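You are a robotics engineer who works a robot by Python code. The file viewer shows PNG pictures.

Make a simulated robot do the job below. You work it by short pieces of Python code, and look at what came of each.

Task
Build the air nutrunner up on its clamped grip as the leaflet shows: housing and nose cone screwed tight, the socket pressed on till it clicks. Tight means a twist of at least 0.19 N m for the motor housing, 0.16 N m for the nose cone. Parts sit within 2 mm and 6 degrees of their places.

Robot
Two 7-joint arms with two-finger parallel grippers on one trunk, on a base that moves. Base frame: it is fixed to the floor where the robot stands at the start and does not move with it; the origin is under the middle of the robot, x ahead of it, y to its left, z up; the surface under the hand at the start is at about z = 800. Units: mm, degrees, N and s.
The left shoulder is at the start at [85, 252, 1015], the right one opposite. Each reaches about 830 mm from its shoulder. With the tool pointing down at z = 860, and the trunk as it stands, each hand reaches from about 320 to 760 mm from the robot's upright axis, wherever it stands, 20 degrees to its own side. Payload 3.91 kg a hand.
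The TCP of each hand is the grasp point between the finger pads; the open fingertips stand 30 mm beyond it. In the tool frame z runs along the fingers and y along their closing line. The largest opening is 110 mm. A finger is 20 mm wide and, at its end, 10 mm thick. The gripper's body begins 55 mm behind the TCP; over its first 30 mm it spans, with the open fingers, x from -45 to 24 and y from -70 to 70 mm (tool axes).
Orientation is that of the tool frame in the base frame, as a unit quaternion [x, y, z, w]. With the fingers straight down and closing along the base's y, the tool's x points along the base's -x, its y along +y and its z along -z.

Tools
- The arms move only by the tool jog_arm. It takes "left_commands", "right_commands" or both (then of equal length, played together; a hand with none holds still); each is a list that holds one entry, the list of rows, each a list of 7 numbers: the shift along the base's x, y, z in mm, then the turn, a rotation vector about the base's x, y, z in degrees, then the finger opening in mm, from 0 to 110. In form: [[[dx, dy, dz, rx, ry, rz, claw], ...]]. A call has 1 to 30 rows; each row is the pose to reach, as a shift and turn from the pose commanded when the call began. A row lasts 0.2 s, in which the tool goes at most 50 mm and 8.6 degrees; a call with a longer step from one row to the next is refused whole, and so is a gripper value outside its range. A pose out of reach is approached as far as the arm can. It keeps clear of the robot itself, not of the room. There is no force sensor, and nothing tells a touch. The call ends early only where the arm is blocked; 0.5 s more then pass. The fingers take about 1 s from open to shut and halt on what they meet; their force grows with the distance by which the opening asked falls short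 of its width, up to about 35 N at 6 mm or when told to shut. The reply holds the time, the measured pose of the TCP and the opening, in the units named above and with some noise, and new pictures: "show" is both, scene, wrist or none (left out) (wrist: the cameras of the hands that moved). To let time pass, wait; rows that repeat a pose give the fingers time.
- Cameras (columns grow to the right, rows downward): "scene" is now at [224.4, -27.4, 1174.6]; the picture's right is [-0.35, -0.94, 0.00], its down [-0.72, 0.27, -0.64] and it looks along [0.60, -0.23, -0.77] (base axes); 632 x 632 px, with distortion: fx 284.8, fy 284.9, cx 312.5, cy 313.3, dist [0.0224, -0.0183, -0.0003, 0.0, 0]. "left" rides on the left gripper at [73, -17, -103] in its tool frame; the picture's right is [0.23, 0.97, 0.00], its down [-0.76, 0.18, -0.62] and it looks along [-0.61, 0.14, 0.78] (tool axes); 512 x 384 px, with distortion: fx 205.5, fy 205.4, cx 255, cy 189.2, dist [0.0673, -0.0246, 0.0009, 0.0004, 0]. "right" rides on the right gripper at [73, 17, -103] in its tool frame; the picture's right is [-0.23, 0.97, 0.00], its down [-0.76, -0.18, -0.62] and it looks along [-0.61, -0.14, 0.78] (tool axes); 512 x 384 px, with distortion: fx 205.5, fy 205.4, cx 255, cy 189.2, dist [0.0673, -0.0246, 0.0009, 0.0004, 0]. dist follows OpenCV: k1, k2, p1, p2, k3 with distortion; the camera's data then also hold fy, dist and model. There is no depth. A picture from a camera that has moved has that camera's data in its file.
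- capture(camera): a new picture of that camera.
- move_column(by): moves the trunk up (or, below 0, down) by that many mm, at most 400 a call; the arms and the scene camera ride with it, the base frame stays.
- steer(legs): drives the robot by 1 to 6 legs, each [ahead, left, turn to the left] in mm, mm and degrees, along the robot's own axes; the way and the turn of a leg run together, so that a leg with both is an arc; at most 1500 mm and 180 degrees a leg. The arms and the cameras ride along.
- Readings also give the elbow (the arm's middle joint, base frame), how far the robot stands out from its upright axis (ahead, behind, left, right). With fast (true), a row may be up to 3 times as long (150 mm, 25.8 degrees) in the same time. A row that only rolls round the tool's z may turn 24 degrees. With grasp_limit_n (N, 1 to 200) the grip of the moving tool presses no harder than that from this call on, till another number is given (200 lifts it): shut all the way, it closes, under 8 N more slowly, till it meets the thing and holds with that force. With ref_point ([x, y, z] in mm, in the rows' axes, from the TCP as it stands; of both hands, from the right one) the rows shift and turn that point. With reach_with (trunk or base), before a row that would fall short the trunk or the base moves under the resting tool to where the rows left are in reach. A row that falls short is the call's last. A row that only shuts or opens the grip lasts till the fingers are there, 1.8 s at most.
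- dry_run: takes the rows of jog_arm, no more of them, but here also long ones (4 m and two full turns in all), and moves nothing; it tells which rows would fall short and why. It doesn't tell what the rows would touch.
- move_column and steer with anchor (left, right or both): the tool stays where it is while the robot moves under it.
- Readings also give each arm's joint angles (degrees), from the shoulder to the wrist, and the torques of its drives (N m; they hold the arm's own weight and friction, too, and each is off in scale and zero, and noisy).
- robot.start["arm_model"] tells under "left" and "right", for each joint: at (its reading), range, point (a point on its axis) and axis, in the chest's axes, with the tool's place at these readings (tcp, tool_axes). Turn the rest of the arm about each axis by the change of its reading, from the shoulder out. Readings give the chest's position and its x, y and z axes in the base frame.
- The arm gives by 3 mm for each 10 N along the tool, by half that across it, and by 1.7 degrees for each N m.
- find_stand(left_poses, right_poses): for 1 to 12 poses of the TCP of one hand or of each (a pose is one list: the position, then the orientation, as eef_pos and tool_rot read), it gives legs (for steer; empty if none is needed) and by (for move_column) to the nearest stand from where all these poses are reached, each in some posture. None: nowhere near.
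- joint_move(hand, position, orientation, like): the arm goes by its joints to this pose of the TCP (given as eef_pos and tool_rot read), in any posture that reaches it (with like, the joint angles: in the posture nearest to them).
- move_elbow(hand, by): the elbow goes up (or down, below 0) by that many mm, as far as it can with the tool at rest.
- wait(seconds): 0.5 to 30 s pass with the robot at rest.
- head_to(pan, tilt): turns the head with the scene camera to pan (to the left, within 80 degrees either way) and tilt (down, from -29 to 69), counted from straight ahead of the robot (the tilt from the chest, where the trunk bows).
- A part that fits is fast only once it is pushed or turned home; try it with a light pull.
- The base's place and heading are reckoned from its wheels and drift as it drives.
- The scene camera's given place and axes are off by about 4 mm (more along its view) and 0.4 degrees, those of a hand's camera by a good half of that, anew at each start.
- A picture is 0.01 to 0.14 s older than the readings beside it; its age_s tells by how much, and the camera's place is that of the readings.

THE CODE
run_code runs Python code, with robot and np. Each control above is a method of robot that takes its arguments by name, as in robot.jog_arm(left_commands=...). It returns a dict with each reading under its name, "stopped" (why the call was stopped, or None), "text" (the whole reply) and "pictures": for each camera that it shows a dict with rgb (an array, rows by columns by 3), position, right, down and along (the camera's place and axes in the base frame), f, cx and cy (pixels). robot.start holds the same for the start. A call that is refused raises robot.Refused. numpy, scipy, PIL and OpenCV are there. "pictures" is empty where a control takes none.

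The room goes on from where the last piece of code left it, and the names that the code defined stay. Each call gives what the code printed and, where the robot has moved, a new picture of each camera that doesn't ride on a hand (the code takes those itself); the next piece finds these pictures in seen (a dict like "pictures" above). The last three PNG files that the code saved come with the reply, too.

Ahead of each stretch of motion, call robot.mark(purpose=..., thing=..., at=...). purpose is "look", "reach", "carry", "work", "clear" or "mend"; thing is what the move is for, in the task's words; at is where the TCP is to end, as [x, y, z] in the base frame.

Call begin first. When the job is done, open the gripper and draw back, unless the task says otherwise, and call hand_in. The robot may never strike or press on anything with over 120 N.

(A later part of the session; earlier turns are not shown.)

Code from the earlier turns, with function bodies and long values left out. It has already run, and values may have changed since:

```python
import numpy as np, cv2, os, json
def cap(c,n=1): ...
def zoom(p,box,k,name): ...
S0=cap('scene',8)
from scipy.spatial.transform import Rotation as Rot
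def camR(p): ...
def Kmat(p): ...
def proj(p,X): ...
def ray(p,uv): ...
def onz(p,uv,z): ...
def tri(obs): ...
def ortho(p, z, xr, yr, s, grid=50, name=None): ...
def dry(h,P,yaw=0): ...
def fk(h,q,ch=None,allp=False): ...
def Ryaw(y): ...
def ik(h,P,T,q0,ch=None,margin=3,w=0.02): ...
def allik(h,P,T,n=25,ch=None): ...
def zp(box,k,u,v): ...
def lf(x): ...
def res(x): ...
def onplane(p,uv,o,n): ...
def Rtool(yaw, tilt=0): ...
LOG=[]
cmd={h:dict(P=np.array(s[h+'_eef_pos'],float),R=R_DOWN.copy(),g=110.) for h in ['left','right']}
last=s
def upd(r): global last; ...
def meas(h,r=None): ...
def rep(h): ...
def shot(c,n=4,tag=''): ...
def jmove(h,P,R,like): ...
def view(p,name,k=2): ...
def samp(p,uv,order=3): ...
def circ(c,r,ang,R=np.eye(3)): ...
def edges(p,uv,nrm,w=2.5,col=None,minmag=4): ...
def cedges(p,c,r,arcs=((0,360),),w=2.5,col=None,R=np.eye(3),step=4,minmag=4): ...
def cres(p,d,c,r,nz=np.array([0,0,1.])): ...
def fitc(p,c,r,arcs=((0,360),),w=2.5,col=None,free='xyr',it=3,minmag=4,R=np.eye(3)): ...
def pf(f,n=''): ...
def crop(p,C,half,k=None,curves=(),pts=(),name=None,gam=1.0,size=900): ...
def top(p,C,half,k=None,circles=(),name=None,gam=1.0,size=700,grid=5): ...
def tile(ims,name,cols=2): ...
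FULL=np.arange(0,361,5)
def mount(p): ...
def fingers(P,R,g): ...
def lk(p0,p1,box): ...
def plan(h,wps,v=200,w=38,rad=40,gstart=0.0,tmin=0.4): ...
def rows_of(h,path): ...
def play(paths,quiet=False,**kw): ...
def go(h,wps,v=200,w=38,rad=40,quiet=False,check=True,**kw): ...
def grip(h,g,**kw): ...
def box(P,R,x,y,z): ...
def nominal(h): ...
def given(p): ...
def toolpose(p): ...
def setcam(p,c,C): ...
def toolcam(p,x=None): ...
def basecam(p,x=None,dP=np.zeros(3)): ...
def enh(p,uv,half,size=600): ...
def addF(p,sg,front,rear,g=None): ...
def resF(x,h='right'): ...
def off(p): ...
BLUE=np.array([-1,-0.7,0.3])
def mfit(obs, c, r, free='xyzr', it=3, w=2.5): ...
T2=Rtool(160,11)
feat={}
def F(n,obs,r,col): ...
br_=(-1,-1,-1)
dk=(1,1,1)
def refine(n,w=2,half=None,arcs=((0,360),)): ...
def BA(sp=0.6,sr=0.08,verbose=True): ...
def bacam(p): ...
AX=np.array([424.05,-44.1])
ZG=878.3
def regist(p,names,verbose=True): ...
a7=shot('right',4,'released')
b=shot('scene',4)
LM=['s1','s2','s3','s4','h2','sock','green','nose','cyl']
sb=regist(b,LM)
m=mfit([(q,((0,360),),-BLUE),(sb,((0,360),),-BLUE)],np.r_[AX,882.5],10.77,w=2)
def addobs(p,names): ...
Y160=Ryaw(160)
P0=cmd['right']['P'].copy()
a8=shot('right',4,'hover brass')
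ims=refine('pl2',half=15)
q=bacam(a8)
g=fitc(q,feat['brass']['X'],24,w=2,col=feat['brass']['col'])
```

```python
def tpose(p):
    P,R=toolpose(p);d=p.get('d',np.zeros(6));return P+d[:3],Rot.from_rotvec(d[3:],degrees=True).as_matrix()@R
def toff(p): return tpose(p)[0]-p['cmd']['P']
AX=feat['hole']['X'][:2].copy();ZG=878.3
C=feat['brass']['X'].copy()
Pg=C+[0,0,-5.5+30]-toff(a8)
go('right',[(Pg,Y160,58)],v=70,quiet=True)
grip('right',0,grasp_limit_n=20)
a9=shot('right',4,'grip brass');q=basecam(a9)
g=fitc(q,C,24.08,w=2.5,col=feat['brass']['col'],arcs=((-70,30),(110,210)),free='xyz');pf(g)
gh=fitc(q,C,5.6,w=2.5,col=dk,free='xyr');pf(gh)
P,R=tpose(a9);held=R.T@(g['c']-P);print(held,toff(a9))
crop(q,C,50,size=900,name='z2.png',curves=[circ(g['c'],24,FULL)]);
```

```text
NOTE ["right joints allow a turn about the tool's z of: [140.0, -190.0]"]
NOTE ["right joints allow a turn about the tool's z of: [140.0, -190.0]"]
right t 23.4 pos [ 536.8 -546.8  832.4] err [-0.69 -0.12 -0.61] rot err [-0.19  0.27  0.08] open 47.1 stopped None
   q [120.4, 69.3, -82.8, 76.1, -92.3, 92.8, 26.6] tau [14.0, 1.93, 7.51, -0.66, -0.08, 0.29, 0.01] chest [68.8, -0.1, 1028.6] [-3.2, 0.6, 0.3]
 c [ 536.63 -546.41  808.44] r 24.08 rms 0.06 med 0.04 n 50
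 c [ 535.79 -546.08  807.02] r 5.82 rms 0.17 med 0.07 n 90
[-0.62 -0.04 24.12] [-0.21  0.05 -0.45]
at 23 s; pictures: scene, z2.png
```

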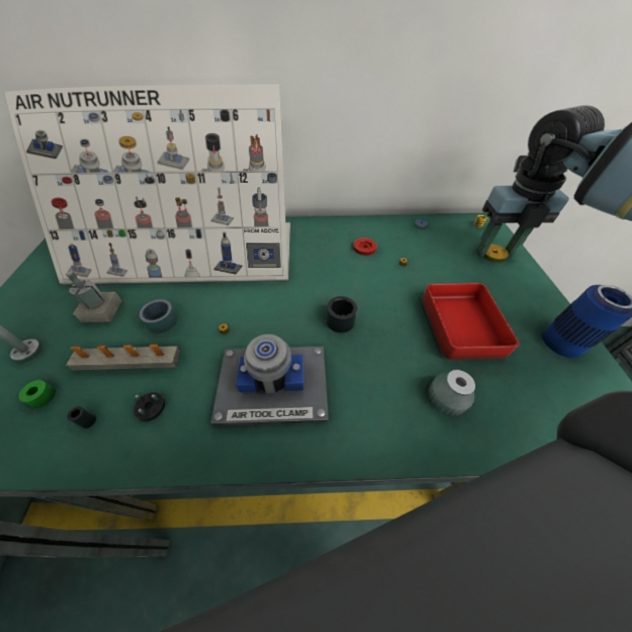

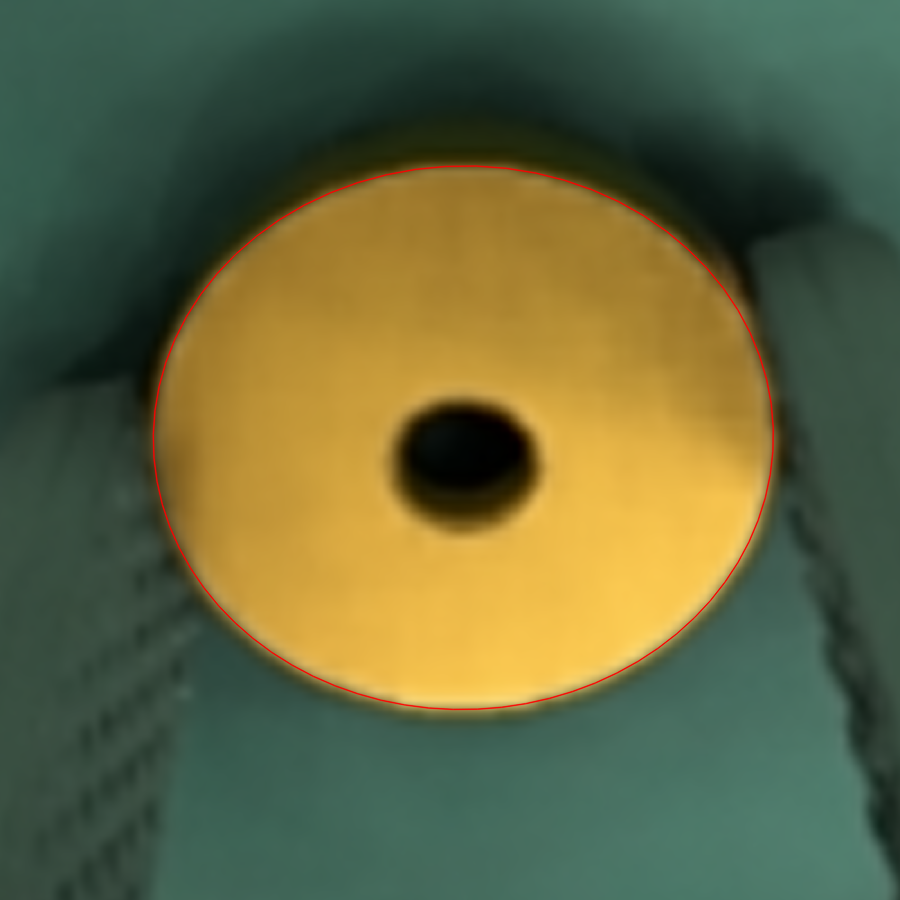

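```python
BR=feat['brass']['col']
LM=['s1','s2','s3','s4','h2','sock','green','nose','cyl','pl1']
Ph=np.r_[AX,882.8+8+4]-Y160@held+[0,0,0.7]
robot.mark(purpose='carry',thing='brass end plate',at=(Ph-[0,0,9]).round(1).tolist())
P0=cmd['right']['P'].copy()
go('right',[(P0+[-5,10,85],None),(Ph+[3,-12,32],None),(Ph+[0,0,12],None),(Ph,None)],v=220,rad=50)
def look(h,names=None,tag=''):
    p=shot(h,4,tag);b=shot('scene',4,tag)
    return p,regist(p,names or LM),b,regist(b,names or LM)
a,q,b,sb=look('right')
P,R=tpose(a);print('predicted',P+R@held,toff(a))
m=mfit([(q,((-70,30),(110,210)),BR),(sb,((-70,30),(110,210)),BR)],P+R@held,24.08,w=2);pf(m,'both')
pf(fitc(q,m['c'],24.08,w=2,col=BR,arcs=((-70,30),(110,210)),free='xyz'),'hand')
tile([crop(c,m['c']-[0,0,8],h,size=800,curves=[circ(m['c'],24,FULL)]) for c,h in((q,55),(sb,32))],'z1.png')
```

```text
NOTE ["right joints allow a turn about the tool's z of: [60.0, -280.0]"]
right t 27.2 pos [424.3 -44.1 919.9] err [-0.09  0.16  0.28] rot err [ 0.13  0.09 -0.04] open 0.1 stopped None
   q [135.3, 22.1, -83.9, 111.7, -77.4, 95.5, 110.8] tau [15.59, 1.77, 7.49, -2.5, -0.04, 0.18, -0.07] chest [68.3, 0.7, 1025.6] [-3.2, 0.6, 0.3]
regist right [-0.2   0.07 -0.58 -0.05 -0.07  0.09] {'s1': 0.06, 's2': 0.07, 's3': 0.18, 's4': 0.17, 'h2': 0.23, 'sock': 0.11, 'pl1': 0.13}
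regist scene [-0.06 -0.3  -0.01  0.02 -0.01  0.04] {'s1': 0.17, 's2': 0.12, 's3': 0.07, 's4': 0.11, 'h2': 0.02, 'sock': 0.12, 'green': 0.13, 'nose': 0.05, 'cyl': 0.21, 'pl1': 0.16}
predicted [422.94 -43.73 895.48] [-0.91  0.27 -0.02]
Traceback (most recent call last):
  File "code32", line 13, in <module>
    m=mfit([(q,((-70,30),(110,210)),BR),(sb,((-70,30),(110,210)),BR)],P+R@held,24.08,w=2);pf(m,'both')
  File "code21", line 7, in mfit
    D=[ray(o[0],e) for o,e in zip(obs,E)]
       ~~~^^^^^^^^
  File "code3", line 18, in ray
    n=cv2.undistortPointsIter(uv,Kmat(p),np.array(p['dist'],float),None,None,(3,50,1e-9)).reshape(-1,2)
      ~~~~~~~~~~~~~~~~~~~~~~~^^^^^^^^^^^^^^^^^^^^^^^^^^^^^^^^^^^^^^^^^^^^^^^^^^^^^^^^^^^^
cv2.error: OpenCV(4.12.0) /io/opencv/modules/calib3d/src/undistort.dispatch.cpp:347: error: (-215:Assertion failed) CV_IS_MAT(_src) && CV_IS_MAT(_dst) && (_src->rows == 1 || _src->cols == 1) && (_dst->rows == 1 || _dst->cols == 1) && _src->cols + _src->rows - 1 == _dst->rows + _dst->cols - 1 && (CV_MAT_TYPE(_src->type) == CV_32FC2 || CV_MAT_TYPE(_src->type) == CV_64FC2) && (CV_MAT_TYPE(_dst->type) == CV_32FC2 || CV_MAT_TYPE(_dst->type) == CV_64FC2) in function 'cvUndistortPointsInternal'
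at 27 s; pictures: scene
```

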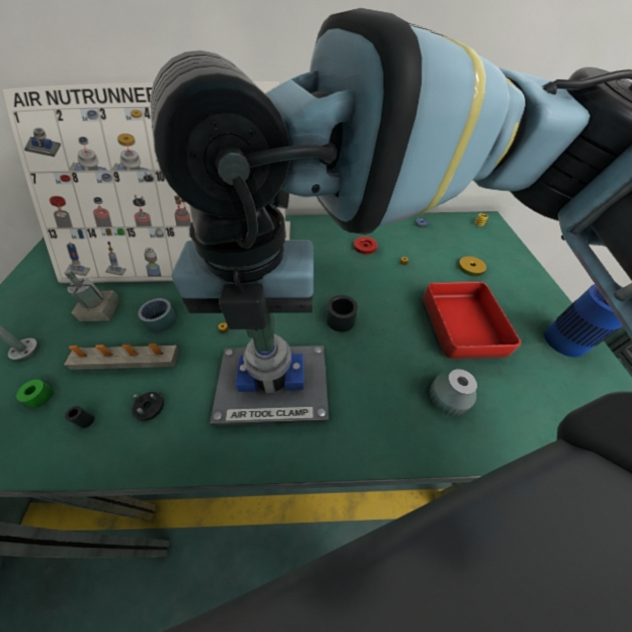

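```python
X=onz(sb,(472.5,265),807);print(X)
g=fitc(sb,X,24.3,w=3,col=BR);pf(g)
tile([crop(sb,g['c'],22,size=600),crop(basecam(S0),feat['brass']['X'],22,size=600)],'z1.png')
view(a,'z2.png');
print(LOG[-1][0]['text'])
```

```text
[ 516.89 -468.82  807.  ]
 c [ 519.31 -470.79  807.  ] r 24.21 rms 0.19 med 0.12 n 90
time: 27.2
left_eef_pos: [472.2, 357.2, 1121.9]
left_tool_rot: [0.0, 1.0, 0.0, -0.001]
left_opening: 110.1
left_joint angles: [12.1, 133.8, 44.4, 88.5, 130.2, -101.7, 28.4]
left_joint torques: [12.0, 7.11, 6.68, -3.93, -0.01, 0.2, 0.1]
left_elbow: [200.5, 476.6, 1232.4]
right_eef_pos: [424.3, -44.1, 919.9]
right_tool_rot: [0.985, -0.174, -0.001, -0.001]
right_opening: 0.1
right_joint angles: [135.3, 22.1, -83.9, 111.7, -77.4, 95.5, 110.8]
right_joint torques: [15.59, 1.77, 7.49, -2.5, -0.04, 0.18, -0.07]
right_elbow: [399.2, -347.4, 1077.0]
right joints allow a turn about the tool's z of: [60.0, -280.0]
trunk travel left (down, up): [-275.0, 239.0]
robot x, y, heading: [-3.2, 0.6, 0.3]
stands out: [522.0, 319.0, 558.0, 409.0]
chest position: [68.3, 0.7, 1025.6]
chest axes: [[0.8193, 0.0, -0.5733], [0.0, 1.0, 0.0001], [0.5733, -0.0001, 0.8193]]
head pan, tilt: [-20.6, 50.3]
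at 27 s; pictures: z1.png, z2.png
```

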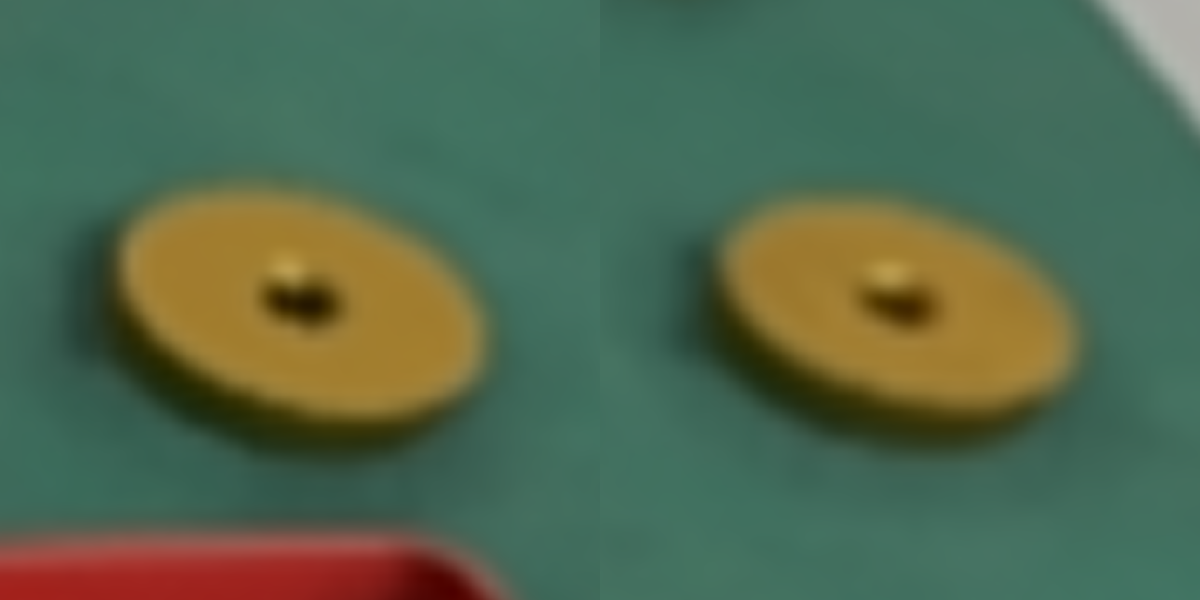

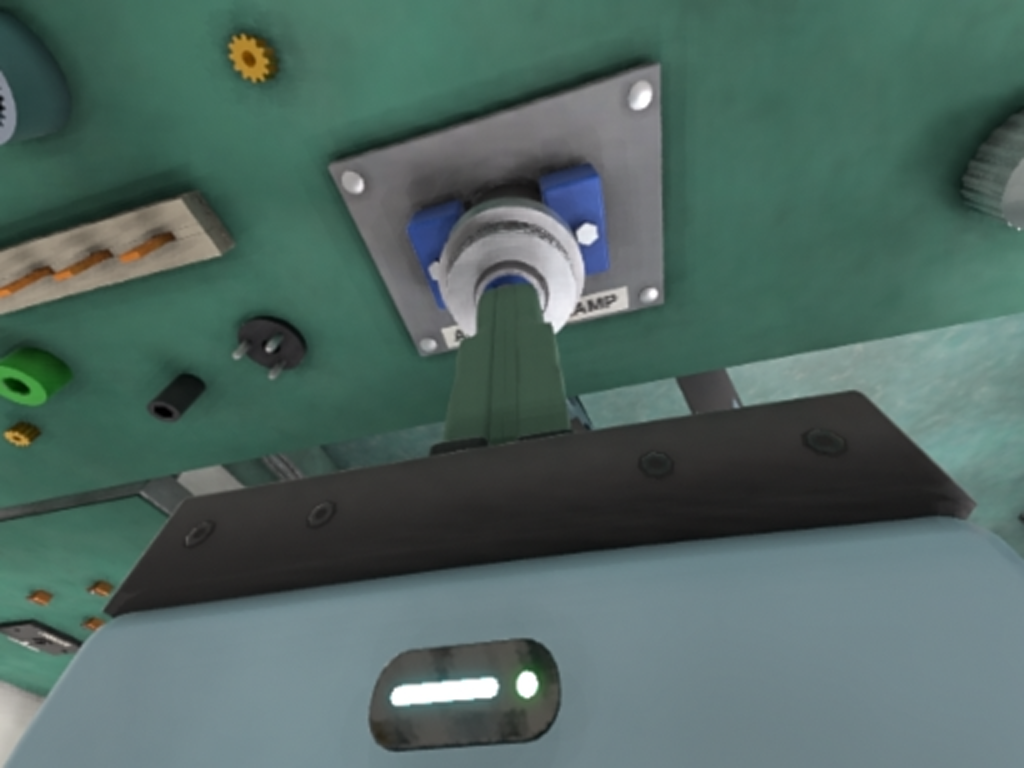

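```python
C=g['c'].copy()
feat['brass0']=feat.pop('brass')
robot.mark(purpose='mend',thing='brass end plate',at=[519,-471,830])
P0=cmd['right']['P'].copy()
go('right',[(P0+[6,-25,18],None,66),(np.r_[C[:2],915]+[-6,25,0],None),(np.r_[C[:2],850],None)],v=250,rad=50)
a=shot('right',4,'hover brass 2');q=basecam(a)
g=fitc(q,C,24.09,w=3,col=BR,free='xyz');pf(g);g2=fitc(q,C,24.09,w=3,col=BR,free='xyr');pf(g2)
print(toff(a),meas('right')[0]-tpose(a)[0])
view(a,'z1.png');
```

```text
NOTE ["right joints allow a turn about the tool's z of: [130.0, -210.0]"]
right t 30.3 pos [ 519.2 -471.8  848.1] err [-0.11 -1.01 -1.9 ] rot err [ 0.13  0.09 -0.04] open 65.8 stopped None
   q [125.2, 70.7, -85.7, 92.2, -89.7, 94.5, 41.6] tau [13.82, 0.93, 8.01, -0.63, -0.05, 0.22, 0.01] chest [68.4, 0.8, 1025.1] [-3.2, 0.6, 0.3]
 c [ 519.47 -471.35  807.82] r 24.09 rms 0.07 med 0.04 n 90
 c [ 519.12 -471.12  807.  ] r 24.23 rms 0.07 med 0.04 n 90
[ 0.38 -0.46 -0.8 ] [-0.49 -0.54 -1.1 ]
at 30 s; pictures: scene, z1.png
```

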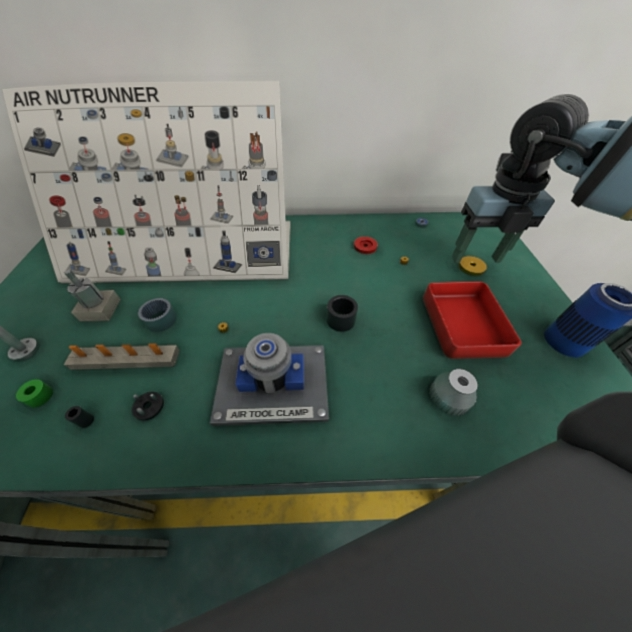

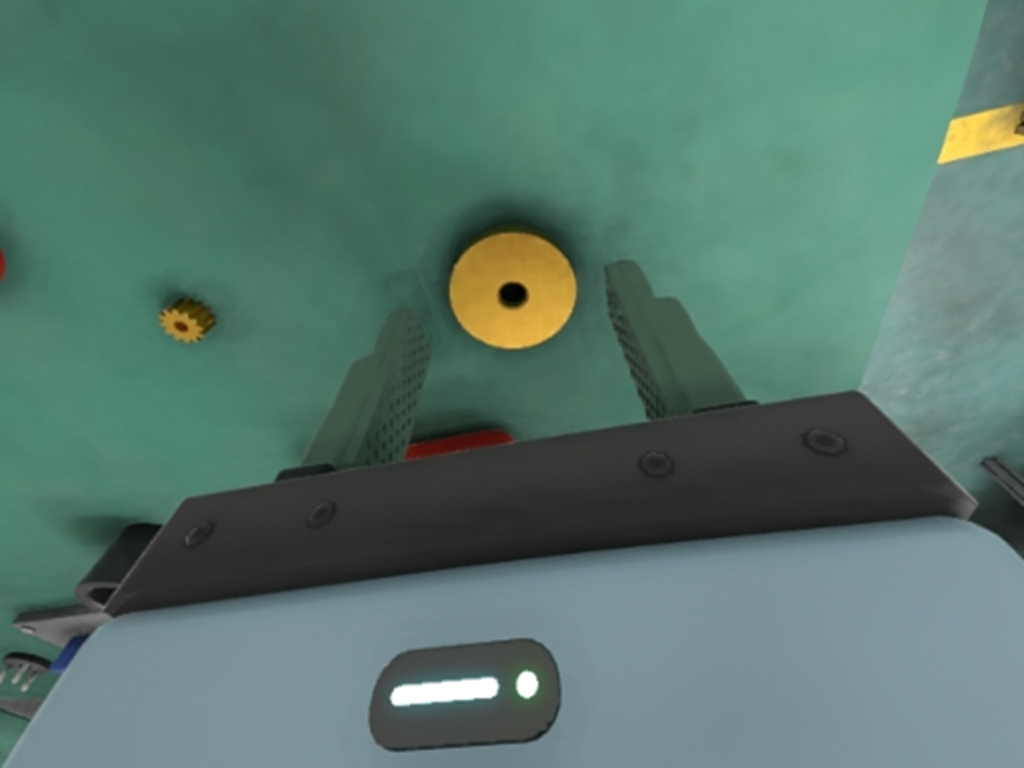

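```python
C=np.array([519.35,-471.3,807.5])
Pg=C+[0,0,-7.2+30]-toff(a)
go('right',[(Pg,Y160,56)],v=50,quiet=True)
grip('right',0,grasp_limit_n=30)
def heldfit(h,c,r,col,arcs=((0,360),),free='xyz',w=2.5,tag=''):
    p=shot(h,4,tag);q=toolcam(p);g=fitc(q,c,r,w=w,col=col,arcs=arcs,free=free);pf(g,'in tool');return p,q,g
TA=((-50,50),(130,230))
a9,q,g=heldfit('right',[0,0,23],24.08,BR,TA)
i1=crop(q,g['c'],50,size=700,curves=[circ(g['c'],24,FULL)])
go('right',[(Pg+[0,0,45],None)],v=60)
a10,q,g=heldfit('right',g['c'],24.08,BR,TA)
i2=crop(q,g['c'],50,size=700,curves=[circ(g['c'],24,FULL)]);tile([i1,i2],'z1.png')
```

```text
NOTE ["right joints allow a turn about the tool's z of: [130.0, -210.0]"]
NOTE ["right joints allow a turn about the tool's z of: [130.0, -210.0]"]
right t 32.2 pos [ 518.5 -470.9  831.3] err [-0.47 -0.06  0.2 ] rot err [ 0.02  0.11 -0.15] open 46.8 stopped None
   q [123.1, 70.9, -86.2, 92.7, -90.5, 92.1, 41.8] tau [13.47, 1.01, 7.99, -0.68, -0.04, 0.26, 0.01] chest [68.4, 0.8, 1025.1] [-3.2, 0.6, 0.3]
in tool c [ 0.61 -0.11 22.31] r 24.08 rms 0.07 med 0.04 n 50
NOTE ["right joints allow a turn about the tool's z of: [130.0, -210.0]"]
right t 33.8 pos [ 518.4 -470.3  876. ] err [-0.57  0.54 -0.1 ] rot err [ 0.13  0.09 -0.15] open 46.8 stopped None
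   q [126.8, 70.2, -83.2, 91.7, -89.1, 98.5, 41.7] tau [14.3, 1.31, 8.42, -0.78, 0.02, 0.33, 0.03] chest [68.5, 0.7, 1025.1] [-3.2, 0.6, 0.3]
in tool c [ 0.47 -0.11 22.51] r 24.08 rms 0.08 med 0.05 n 50
at 34 s; pictures: scene, z1.png
```

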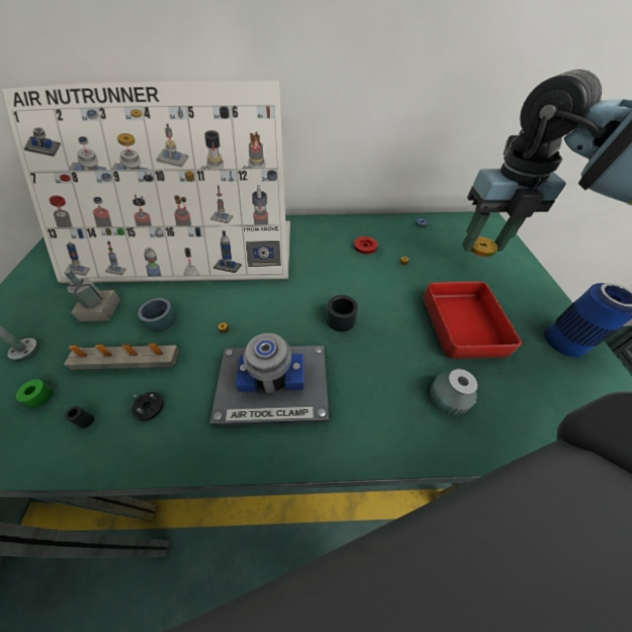

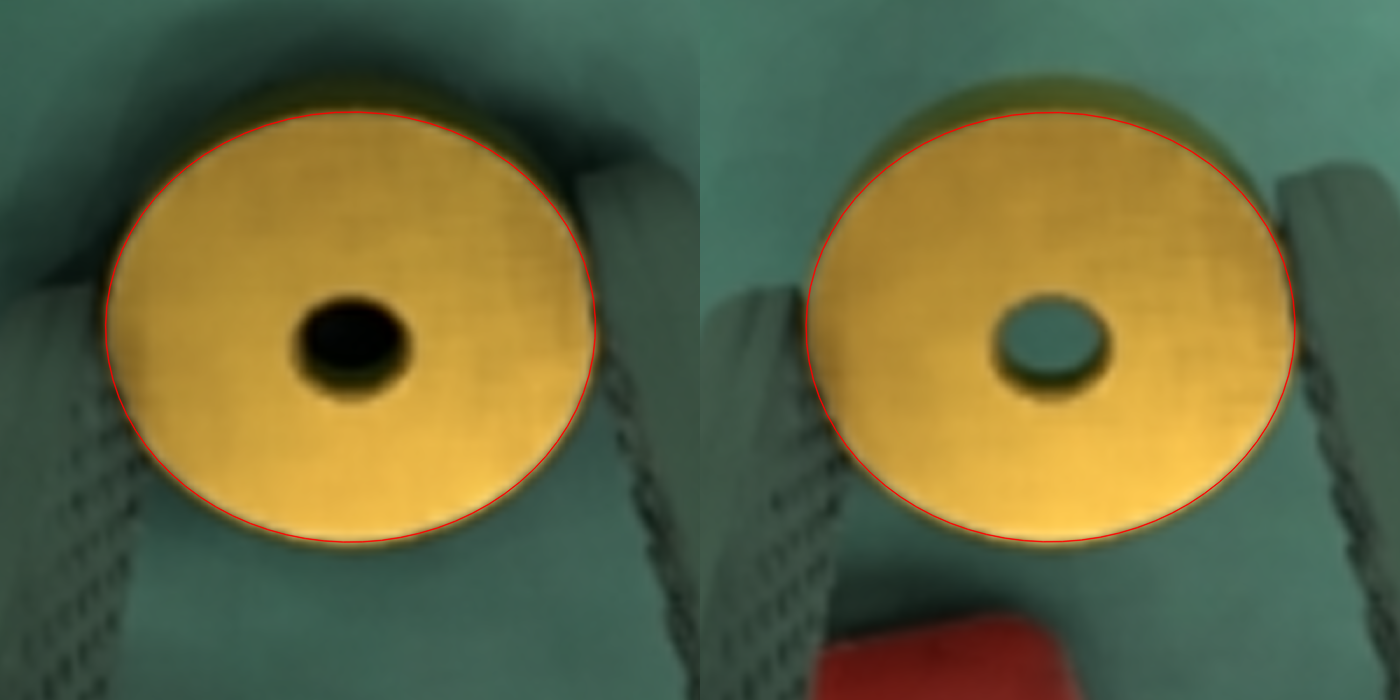

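```python
held=g['c'].copy()
Ph=np.r_[AX,882.8+8.3+4]-Y160@held+[0.5,0,0.2]
robot.mark(purpose='carry',thing='brass end plate',at=(Ph-[0,0,9]).round(1).tolist())
P0=cmd['right']['P'].copy()
go('right',[(P0+[-18,80,40],None),(Ph+[2,-10,26],None),(Ph+[0,0,12],None),(Ph,None)],v=150,rad=50)
a,q,b,sb=look('right')
P,R=tpose(a);print('predicted',P+R@held,toff(a))
try:
    m=mfit([(q,((-70,30),(110,210)),BR),(sb,((-70,30),(110,210)),BR)],P+R@held,24.08,w=2);pf(m,'both')
    pf(fitc(q,m['c'],24.08,w=2,col=BR,arcs=((-70,30),(110,210)),free='xyz'),'hand')
    tile([crop(c,m['c']-[0,0,8],h,size=800,curves=[circ(m['c'],24,FULL)]) for c,h in((q,55),(sb,32))],'z1.png')
except Exception as e: print('fit failed')
```

```text
NOTE ["right joints allow a turn about the tool's z of: [60.0, -280.0]"]
right t 37.8 pos [424.8 -44.6 917. ] err [ 0.95 -0.65 -0.81] rot err [ 0.13  0.09 -0.15] open 46.8 stopped None
   q [134.2, 22.1, -83.9, 111.9, -78.2, 95.6, 111.0] tau [15.97, 1.92, 7.84, -2.0, -0.08, 0.2, -0.07] chest [68.0, -0.1, 1027.8] [-3.2, 0.6, 0.3]
regist right [-0.52  1.61  0.7   0.03  0.   -0.05] {'s1': 0.23, 's2': 0.06, 's4': 0.11, 'h2': 0.12, 'sock': 0.1, 'pl1': 0.07}
regist scene [ 0.01 -0.3  -0.02  0.03 -0.01  0.02] {'s1': 0.08, 's2': 0.18, 's3': 0.03, 's4': 0.22, 'h2': 0.06, 'sock': 0.02, 'green': 0.11, 'nose': 0.04, 'cyl': 0.25}
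predicted [423.69 -44.14 893.65] [-0.61 -0.13 -1.65]
both c [423.99 -44.24 894.23] r 23.99 rms 0.18 med 0.08 n 88
hand c [423.75 -44.02 893.71] r 24.08 rms 0.15 med 0.06 n 49
at 38 s; pictures: scene, z1.png
```

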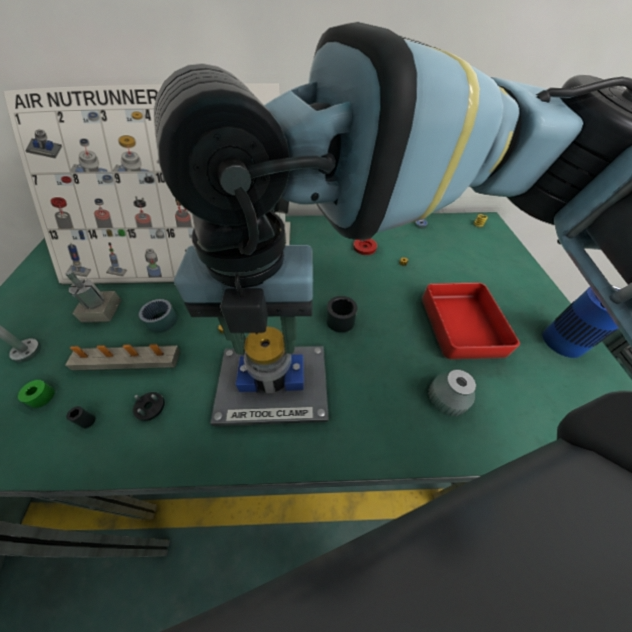

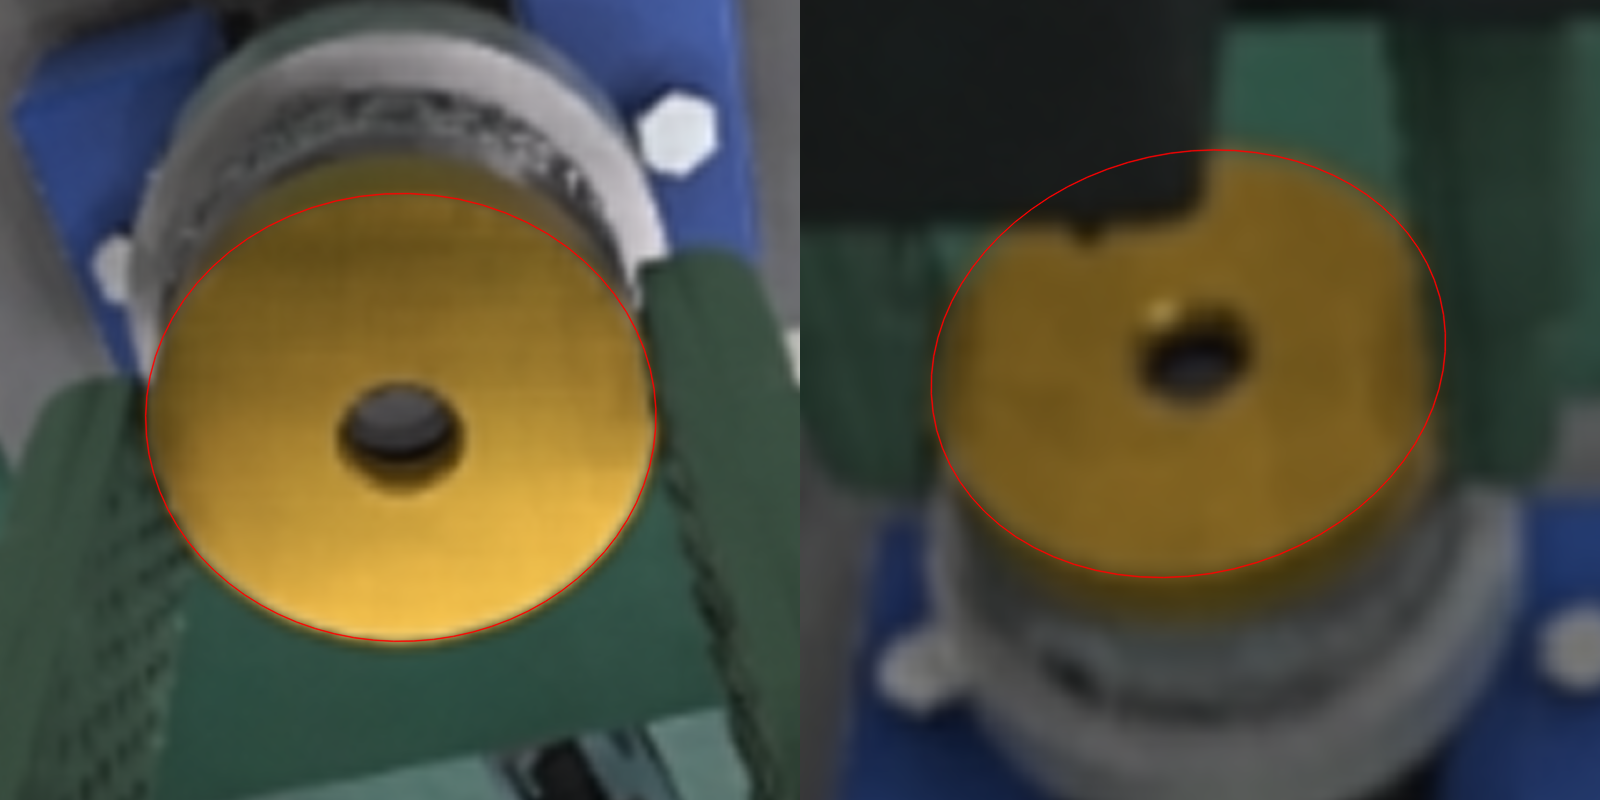

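```python
P0=cmd['right']['P'].copy()
go('right',[(P0+[0.05,0.25,-2],None),(P0+[0.05,0.25,-7.6],None)],v=10,rad=0.5)
a,q,b,sb=look('right')
P,R=tpose(a);print('predicted',P+R@held,toff(a))
m=mfit([(q,((-70,30),(110,210)),BR),(sb,((-70,-20),(110,210)),BR)],P+R@held,24.08,w=2);pf(m,'both')
tile([crop(c,m['c']-[0,0,8],h,size=800,curves=[circ(m['c'],24,FULL)]) for c,h in((q,55),(sb,32))],'z1.png')
```

```text
NOTE ["right joints allow a turn about the tool's z of: [60.0, -280.0]"]
right t 39.2 pos [422.3 -43.5 911.5] err [-1.6   0.2   1.29] rot err [ 0.11 -0.02 -0.15] open 46.8 stopped None
   q [133.6, 22.1, -84.4, 112.3, -79.0, 95.1, 111.2] tau [16.37, 1.15, 7.72, -2.03, -0.02, 0.18, 0.01] chest [68.0, -0.1, 1027.8] [-3.2, 0.6, 0.3]
regist right [-1.12  0.61 -0.16 -0.05 -0.01  0.03] {'s1': 0.13, 's2': 0.12, 's4': 0.15, 'h2': 0.13, 'sock': 0.19, 'pl1': 0.18}
regist scene [ 0.01 -0.21  0.05  0.02 -0.    0.01] {'s1': 0.06, 's2': 0.33, 's3': 0.03, 's4': 0.21, 'h2': 0.03, 'sock': 0.0, 'green': 0.06, 'nose': 0.04, 'cyl': 0.24}
predicted [423.27 -43.67 887.44] [-1.12  0.11 -0.26]
both c [423.58 -43.94 887.94] r 24.02 rms 0.20 med 0.08 n 88
at 39 s; pictures: scene, z1.png
```

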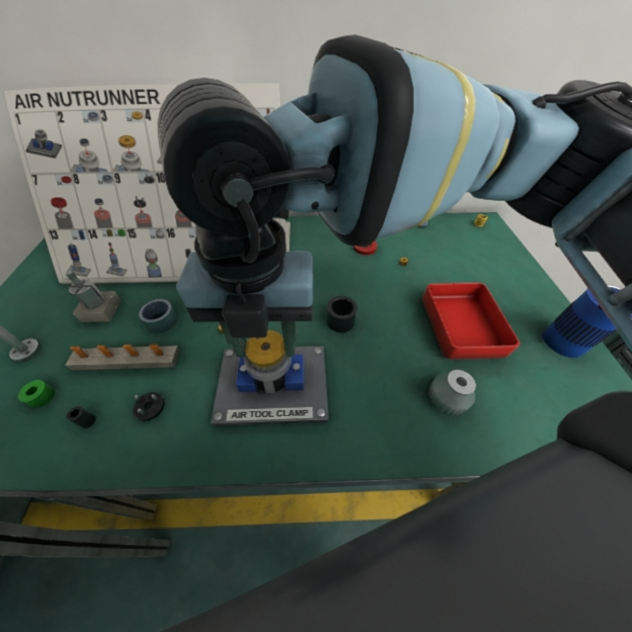

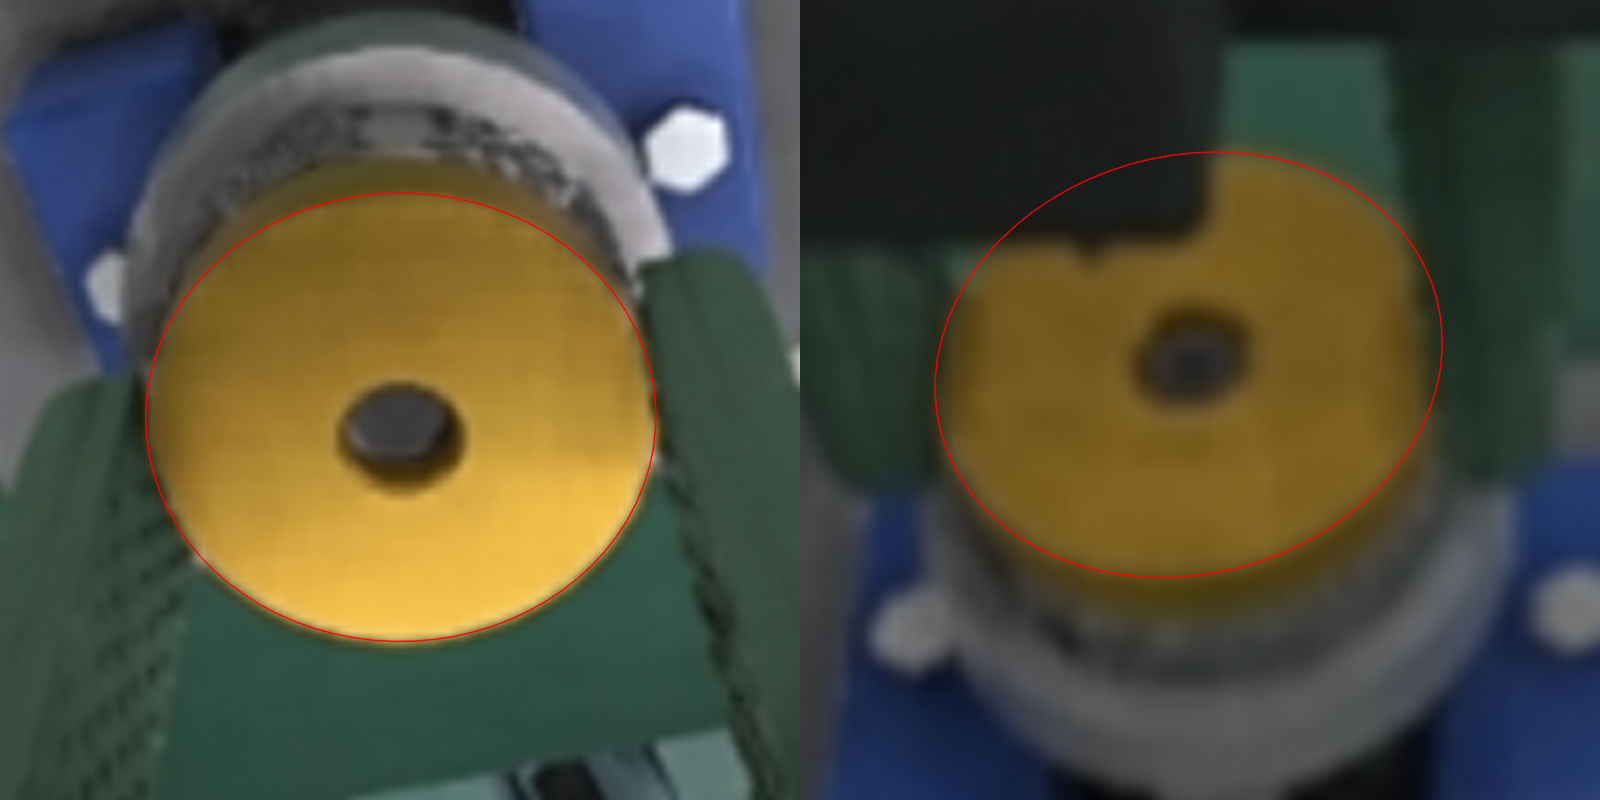

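```python
robot.mark(purpose='clear',thing='brass end plate',at=[492,-270,925])
P0=cmd['right']['P'].copy()
play({'right':[(P0,Y160,56),(P0,Y160,62),(P0+[0,0,3],Y160,66)]+[(P+[0,0,0],R,66) for P,R,g in plan('right',[(P0+[0,0,32],None),([492,-270,925],None)],v=220,rad=30)[1:]]})
b=shot('scene',6,'plate on');sb=regist(b,LM)
g=fitc(sb,np.r_[AX,887.3],24.08,w=2,col=BR);pf(g)
crop(sb,g['c'],32,size=700,curves=[circ(g['c'],24,FULL)],name='z1.png')
q0=np.array(last['left_joint angles'])
for P,yaw,qi in [((560,270,1030),160,[140,30,-90,85,-75,100,20]),((560,270,1030),70,[140,30,-90,85,-75,100,-70]),((560,270,1030),20,[140,30,-90,85,105,-100,60])]:
    qq,e=ik('left',np.array(P,float),Ryaw(yaw),np.array(qi,float));print(P,yaw,qq.round(),e)
    for t in np.linspace(0,1,9):
        p,T,pts,_=fk('left',q0+(qq-q0)*t,allp=True);print('   ',p.round(),T[:,2],pts[5].round(),pts[3].round())
```

```text
NOTE ["right joints allow a turn about the tool's z of: [90.0, -250.0]"]
right t 42.3 pos [ 491.3 -269.5  924.6] err [-0.7  0.5 -0.4] rot err [ 0.13  0.09 -0.15] open 65.9 stopped None
   q [132.2, 54.0, -81.9, 109.3, -81.1, 101.8, 76.6] tau [15.26, -0.34, 7.48, -1.54, -0.1, 0.32, 0.02] chest [69.1, -0.2, 1026.5] [-3.2, 0.6, 0.3]
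regist scene [-0.05 -0.15  0.01  0.01 -0.01  0.03] {'s1': 0.02, 's3': 0.06, 's4': 0.15, 'h2': 0.06, 'sock': 0.02, 'green': 0.02, 'nose': 0.1, 'cyl': 0.15, 'pl1': 0.08}
 c [423.99 -44.   887.3 ] r 24.11 rms 0.18 med 0.07 n 89
(560, 270, 1030) 160 [148.  42. -89.  84. -74. 108.  24.] 0.0011298988677405177
    [ 473.  357. 1123.] [ 0.  0. -1.] [ 473.  357. 1313.] [ 201.  478. 1232.]
    [ 528.  519. 1163.] [ 0.59  0.18 -0.79] [ 416.  484. 1313.] [ 132.  526. 1200.]
    [ 535.  653. 1201.] [ 0.86  0.38 -0.35] [ 372.  581. 1267.] [  91.  561. 1142.]
    [ 544.  698. 1215.] [0.93 0.35 0.1 ] [ 367.  632. 1196.] [  88.  581. 1074.]
    [ 578.  631. 1210.] [0.91 0.01 0.41] [ 405.  630. 1133.] [ 122.  584. 1018.]
    [ 607.  476. 1185.] [ 0.73 -0.54  0.42] [ 469.  578. 1104.] [182. 571. 990.]
    [ 596.  310. 1123.] [ 0.35 -0.94  0.02] [ 529.  488. 1119.] [ 249.  543. 1000.]
    [ 568.  234. 1042.] [ 0.03 -0.76 -0.65] [ 562.  379. 1164.] [ 305.  502. 1046.]
    [ 560.  270. 1030.] [ 0.  0. -1.] [ 560.  270. 1220.] [ 332.  452. 1119.]
(560, 270, 1030) 70 [148.  42. -89.  84. -74. 108. -66.] 0.0011287672059675732
    [ 473.  357. 1123.] [ 0.  0. -1.] [ 473.  357. 1313.] [ 201.  478. 1232.]
    [ 528.  519. 1163.] [ 0.59  0.18 -0.79] [ 416.  484. 1313.] [ 132.  526. 1200.]
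    [ 535.  653. 1201.] [ 0.86  0.38 -0.35] [ 372.  581. 1267.] [  91.  561. 1142.]
    [ 544.  698. 1214.] [0.93 0.35 0.1 ] [ 367.  632. 1196.] [  88.  581. 1074.]
    [ 578.  631. 1210.] [0.91 0.01 0.41] [ 405.  630. 1133.] [ 122.  584. 1017.]
    [ 607.  476. 1185.] [ 0.73 -0.54  0.42] [ 469.  578. 1104.] [182. 571. 990.]
    [ 596.  310. 1123.] [ 0.35 -0.94  0.02] [ 529.  488. 1119.] [ 249.  543. 1000.]
    [ 568.  234. 1042.] [ 0.03 -0.76 -0.65] [ 562.  379. 1164.] [ 305.  502. 1046.]
    [ 560.  270. 1030.] [ 0. -0. -1.] [ 560.  270. 1220.] [ 332.  452. 1119.]
(560, 270, 1030) 20 [ 148.   42.  -89.   84.  106. -108.   64.] 0.0011280229439400275
    [ 473.  357. 1123.] [ 0.  0. -1.] [ 473.  357. 1313.] [ 201.  478. 1232.]
    [ 433.  468. 1124.] [ 0.09 -0.09 -0.99] [ 416.  484. 1313.] [ 132.  526. 1200.]
    [ 399.  539. 1084.] [ 0.14 -0.22 -0.96] [ 372.  581. 1267.] [  91.  561. 1142.]
    [ 396.  561. 1022.] [ 0.15 -0.37 -0.91] [ 367.  632. 1196.] [  88.  581. 1074.]
    [426. 536. 969.] [ 0.11 -0.49 -0.86] [ 405.  630. 1133.] [ 122.  584. 1017.]
    [473. 476. 944.] [ 0.02 -0.54 -0.84] [ 469.  578. 1104.] [182. 571. 990.]
    [517. 399. 951.] [-0.06 -0.47 -0.88] [ 529.  488. 1119.] [ 249.  543. 1000.]
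    [547. 325. 983.] [-0.08 -0.28 -0.96] [ 562.  378. 1165.] [ 305.  502. 1046.]
    [ 560.  270. 1030.] [ 0. -0. -1.] [ 560.  270. 1220.] [ 332.  452. 1119.]
at 42 s; pictures: scene, z1.png
```

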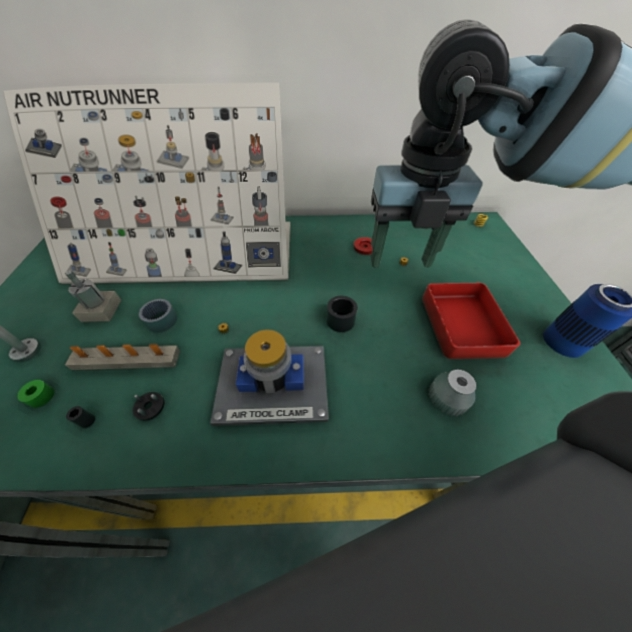

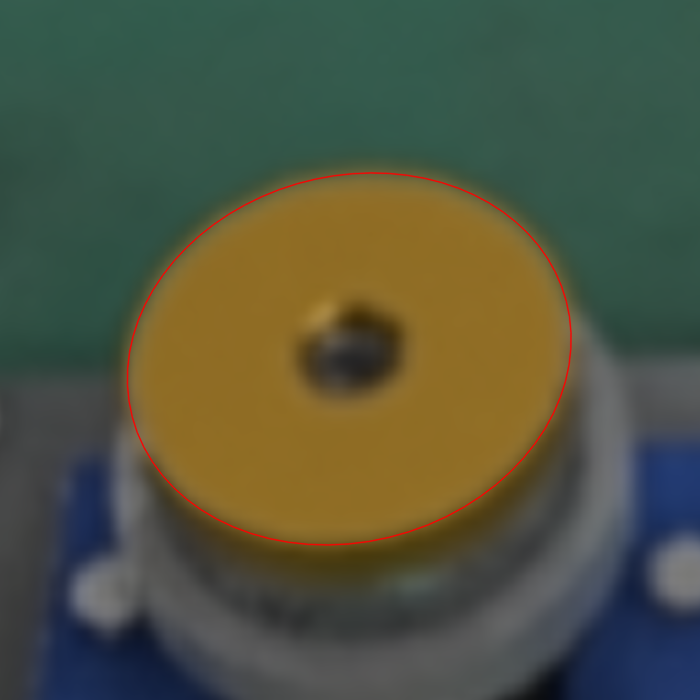

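```python
ZB=887.3
robot.mark(purpose='look',thing='room at the left arm',at=cmd['left']['P'].round(1).tolist())
r=robot.head_to(pan=42,tilt=42);upd(r)
bl=shot('scene',6,'left look');view(bl,'z1.png')
zoom(bl,(380,230,632,480),5,'z2.png');
```

```text
at 44 s; pictures: scene, z1.png, z2.png
```

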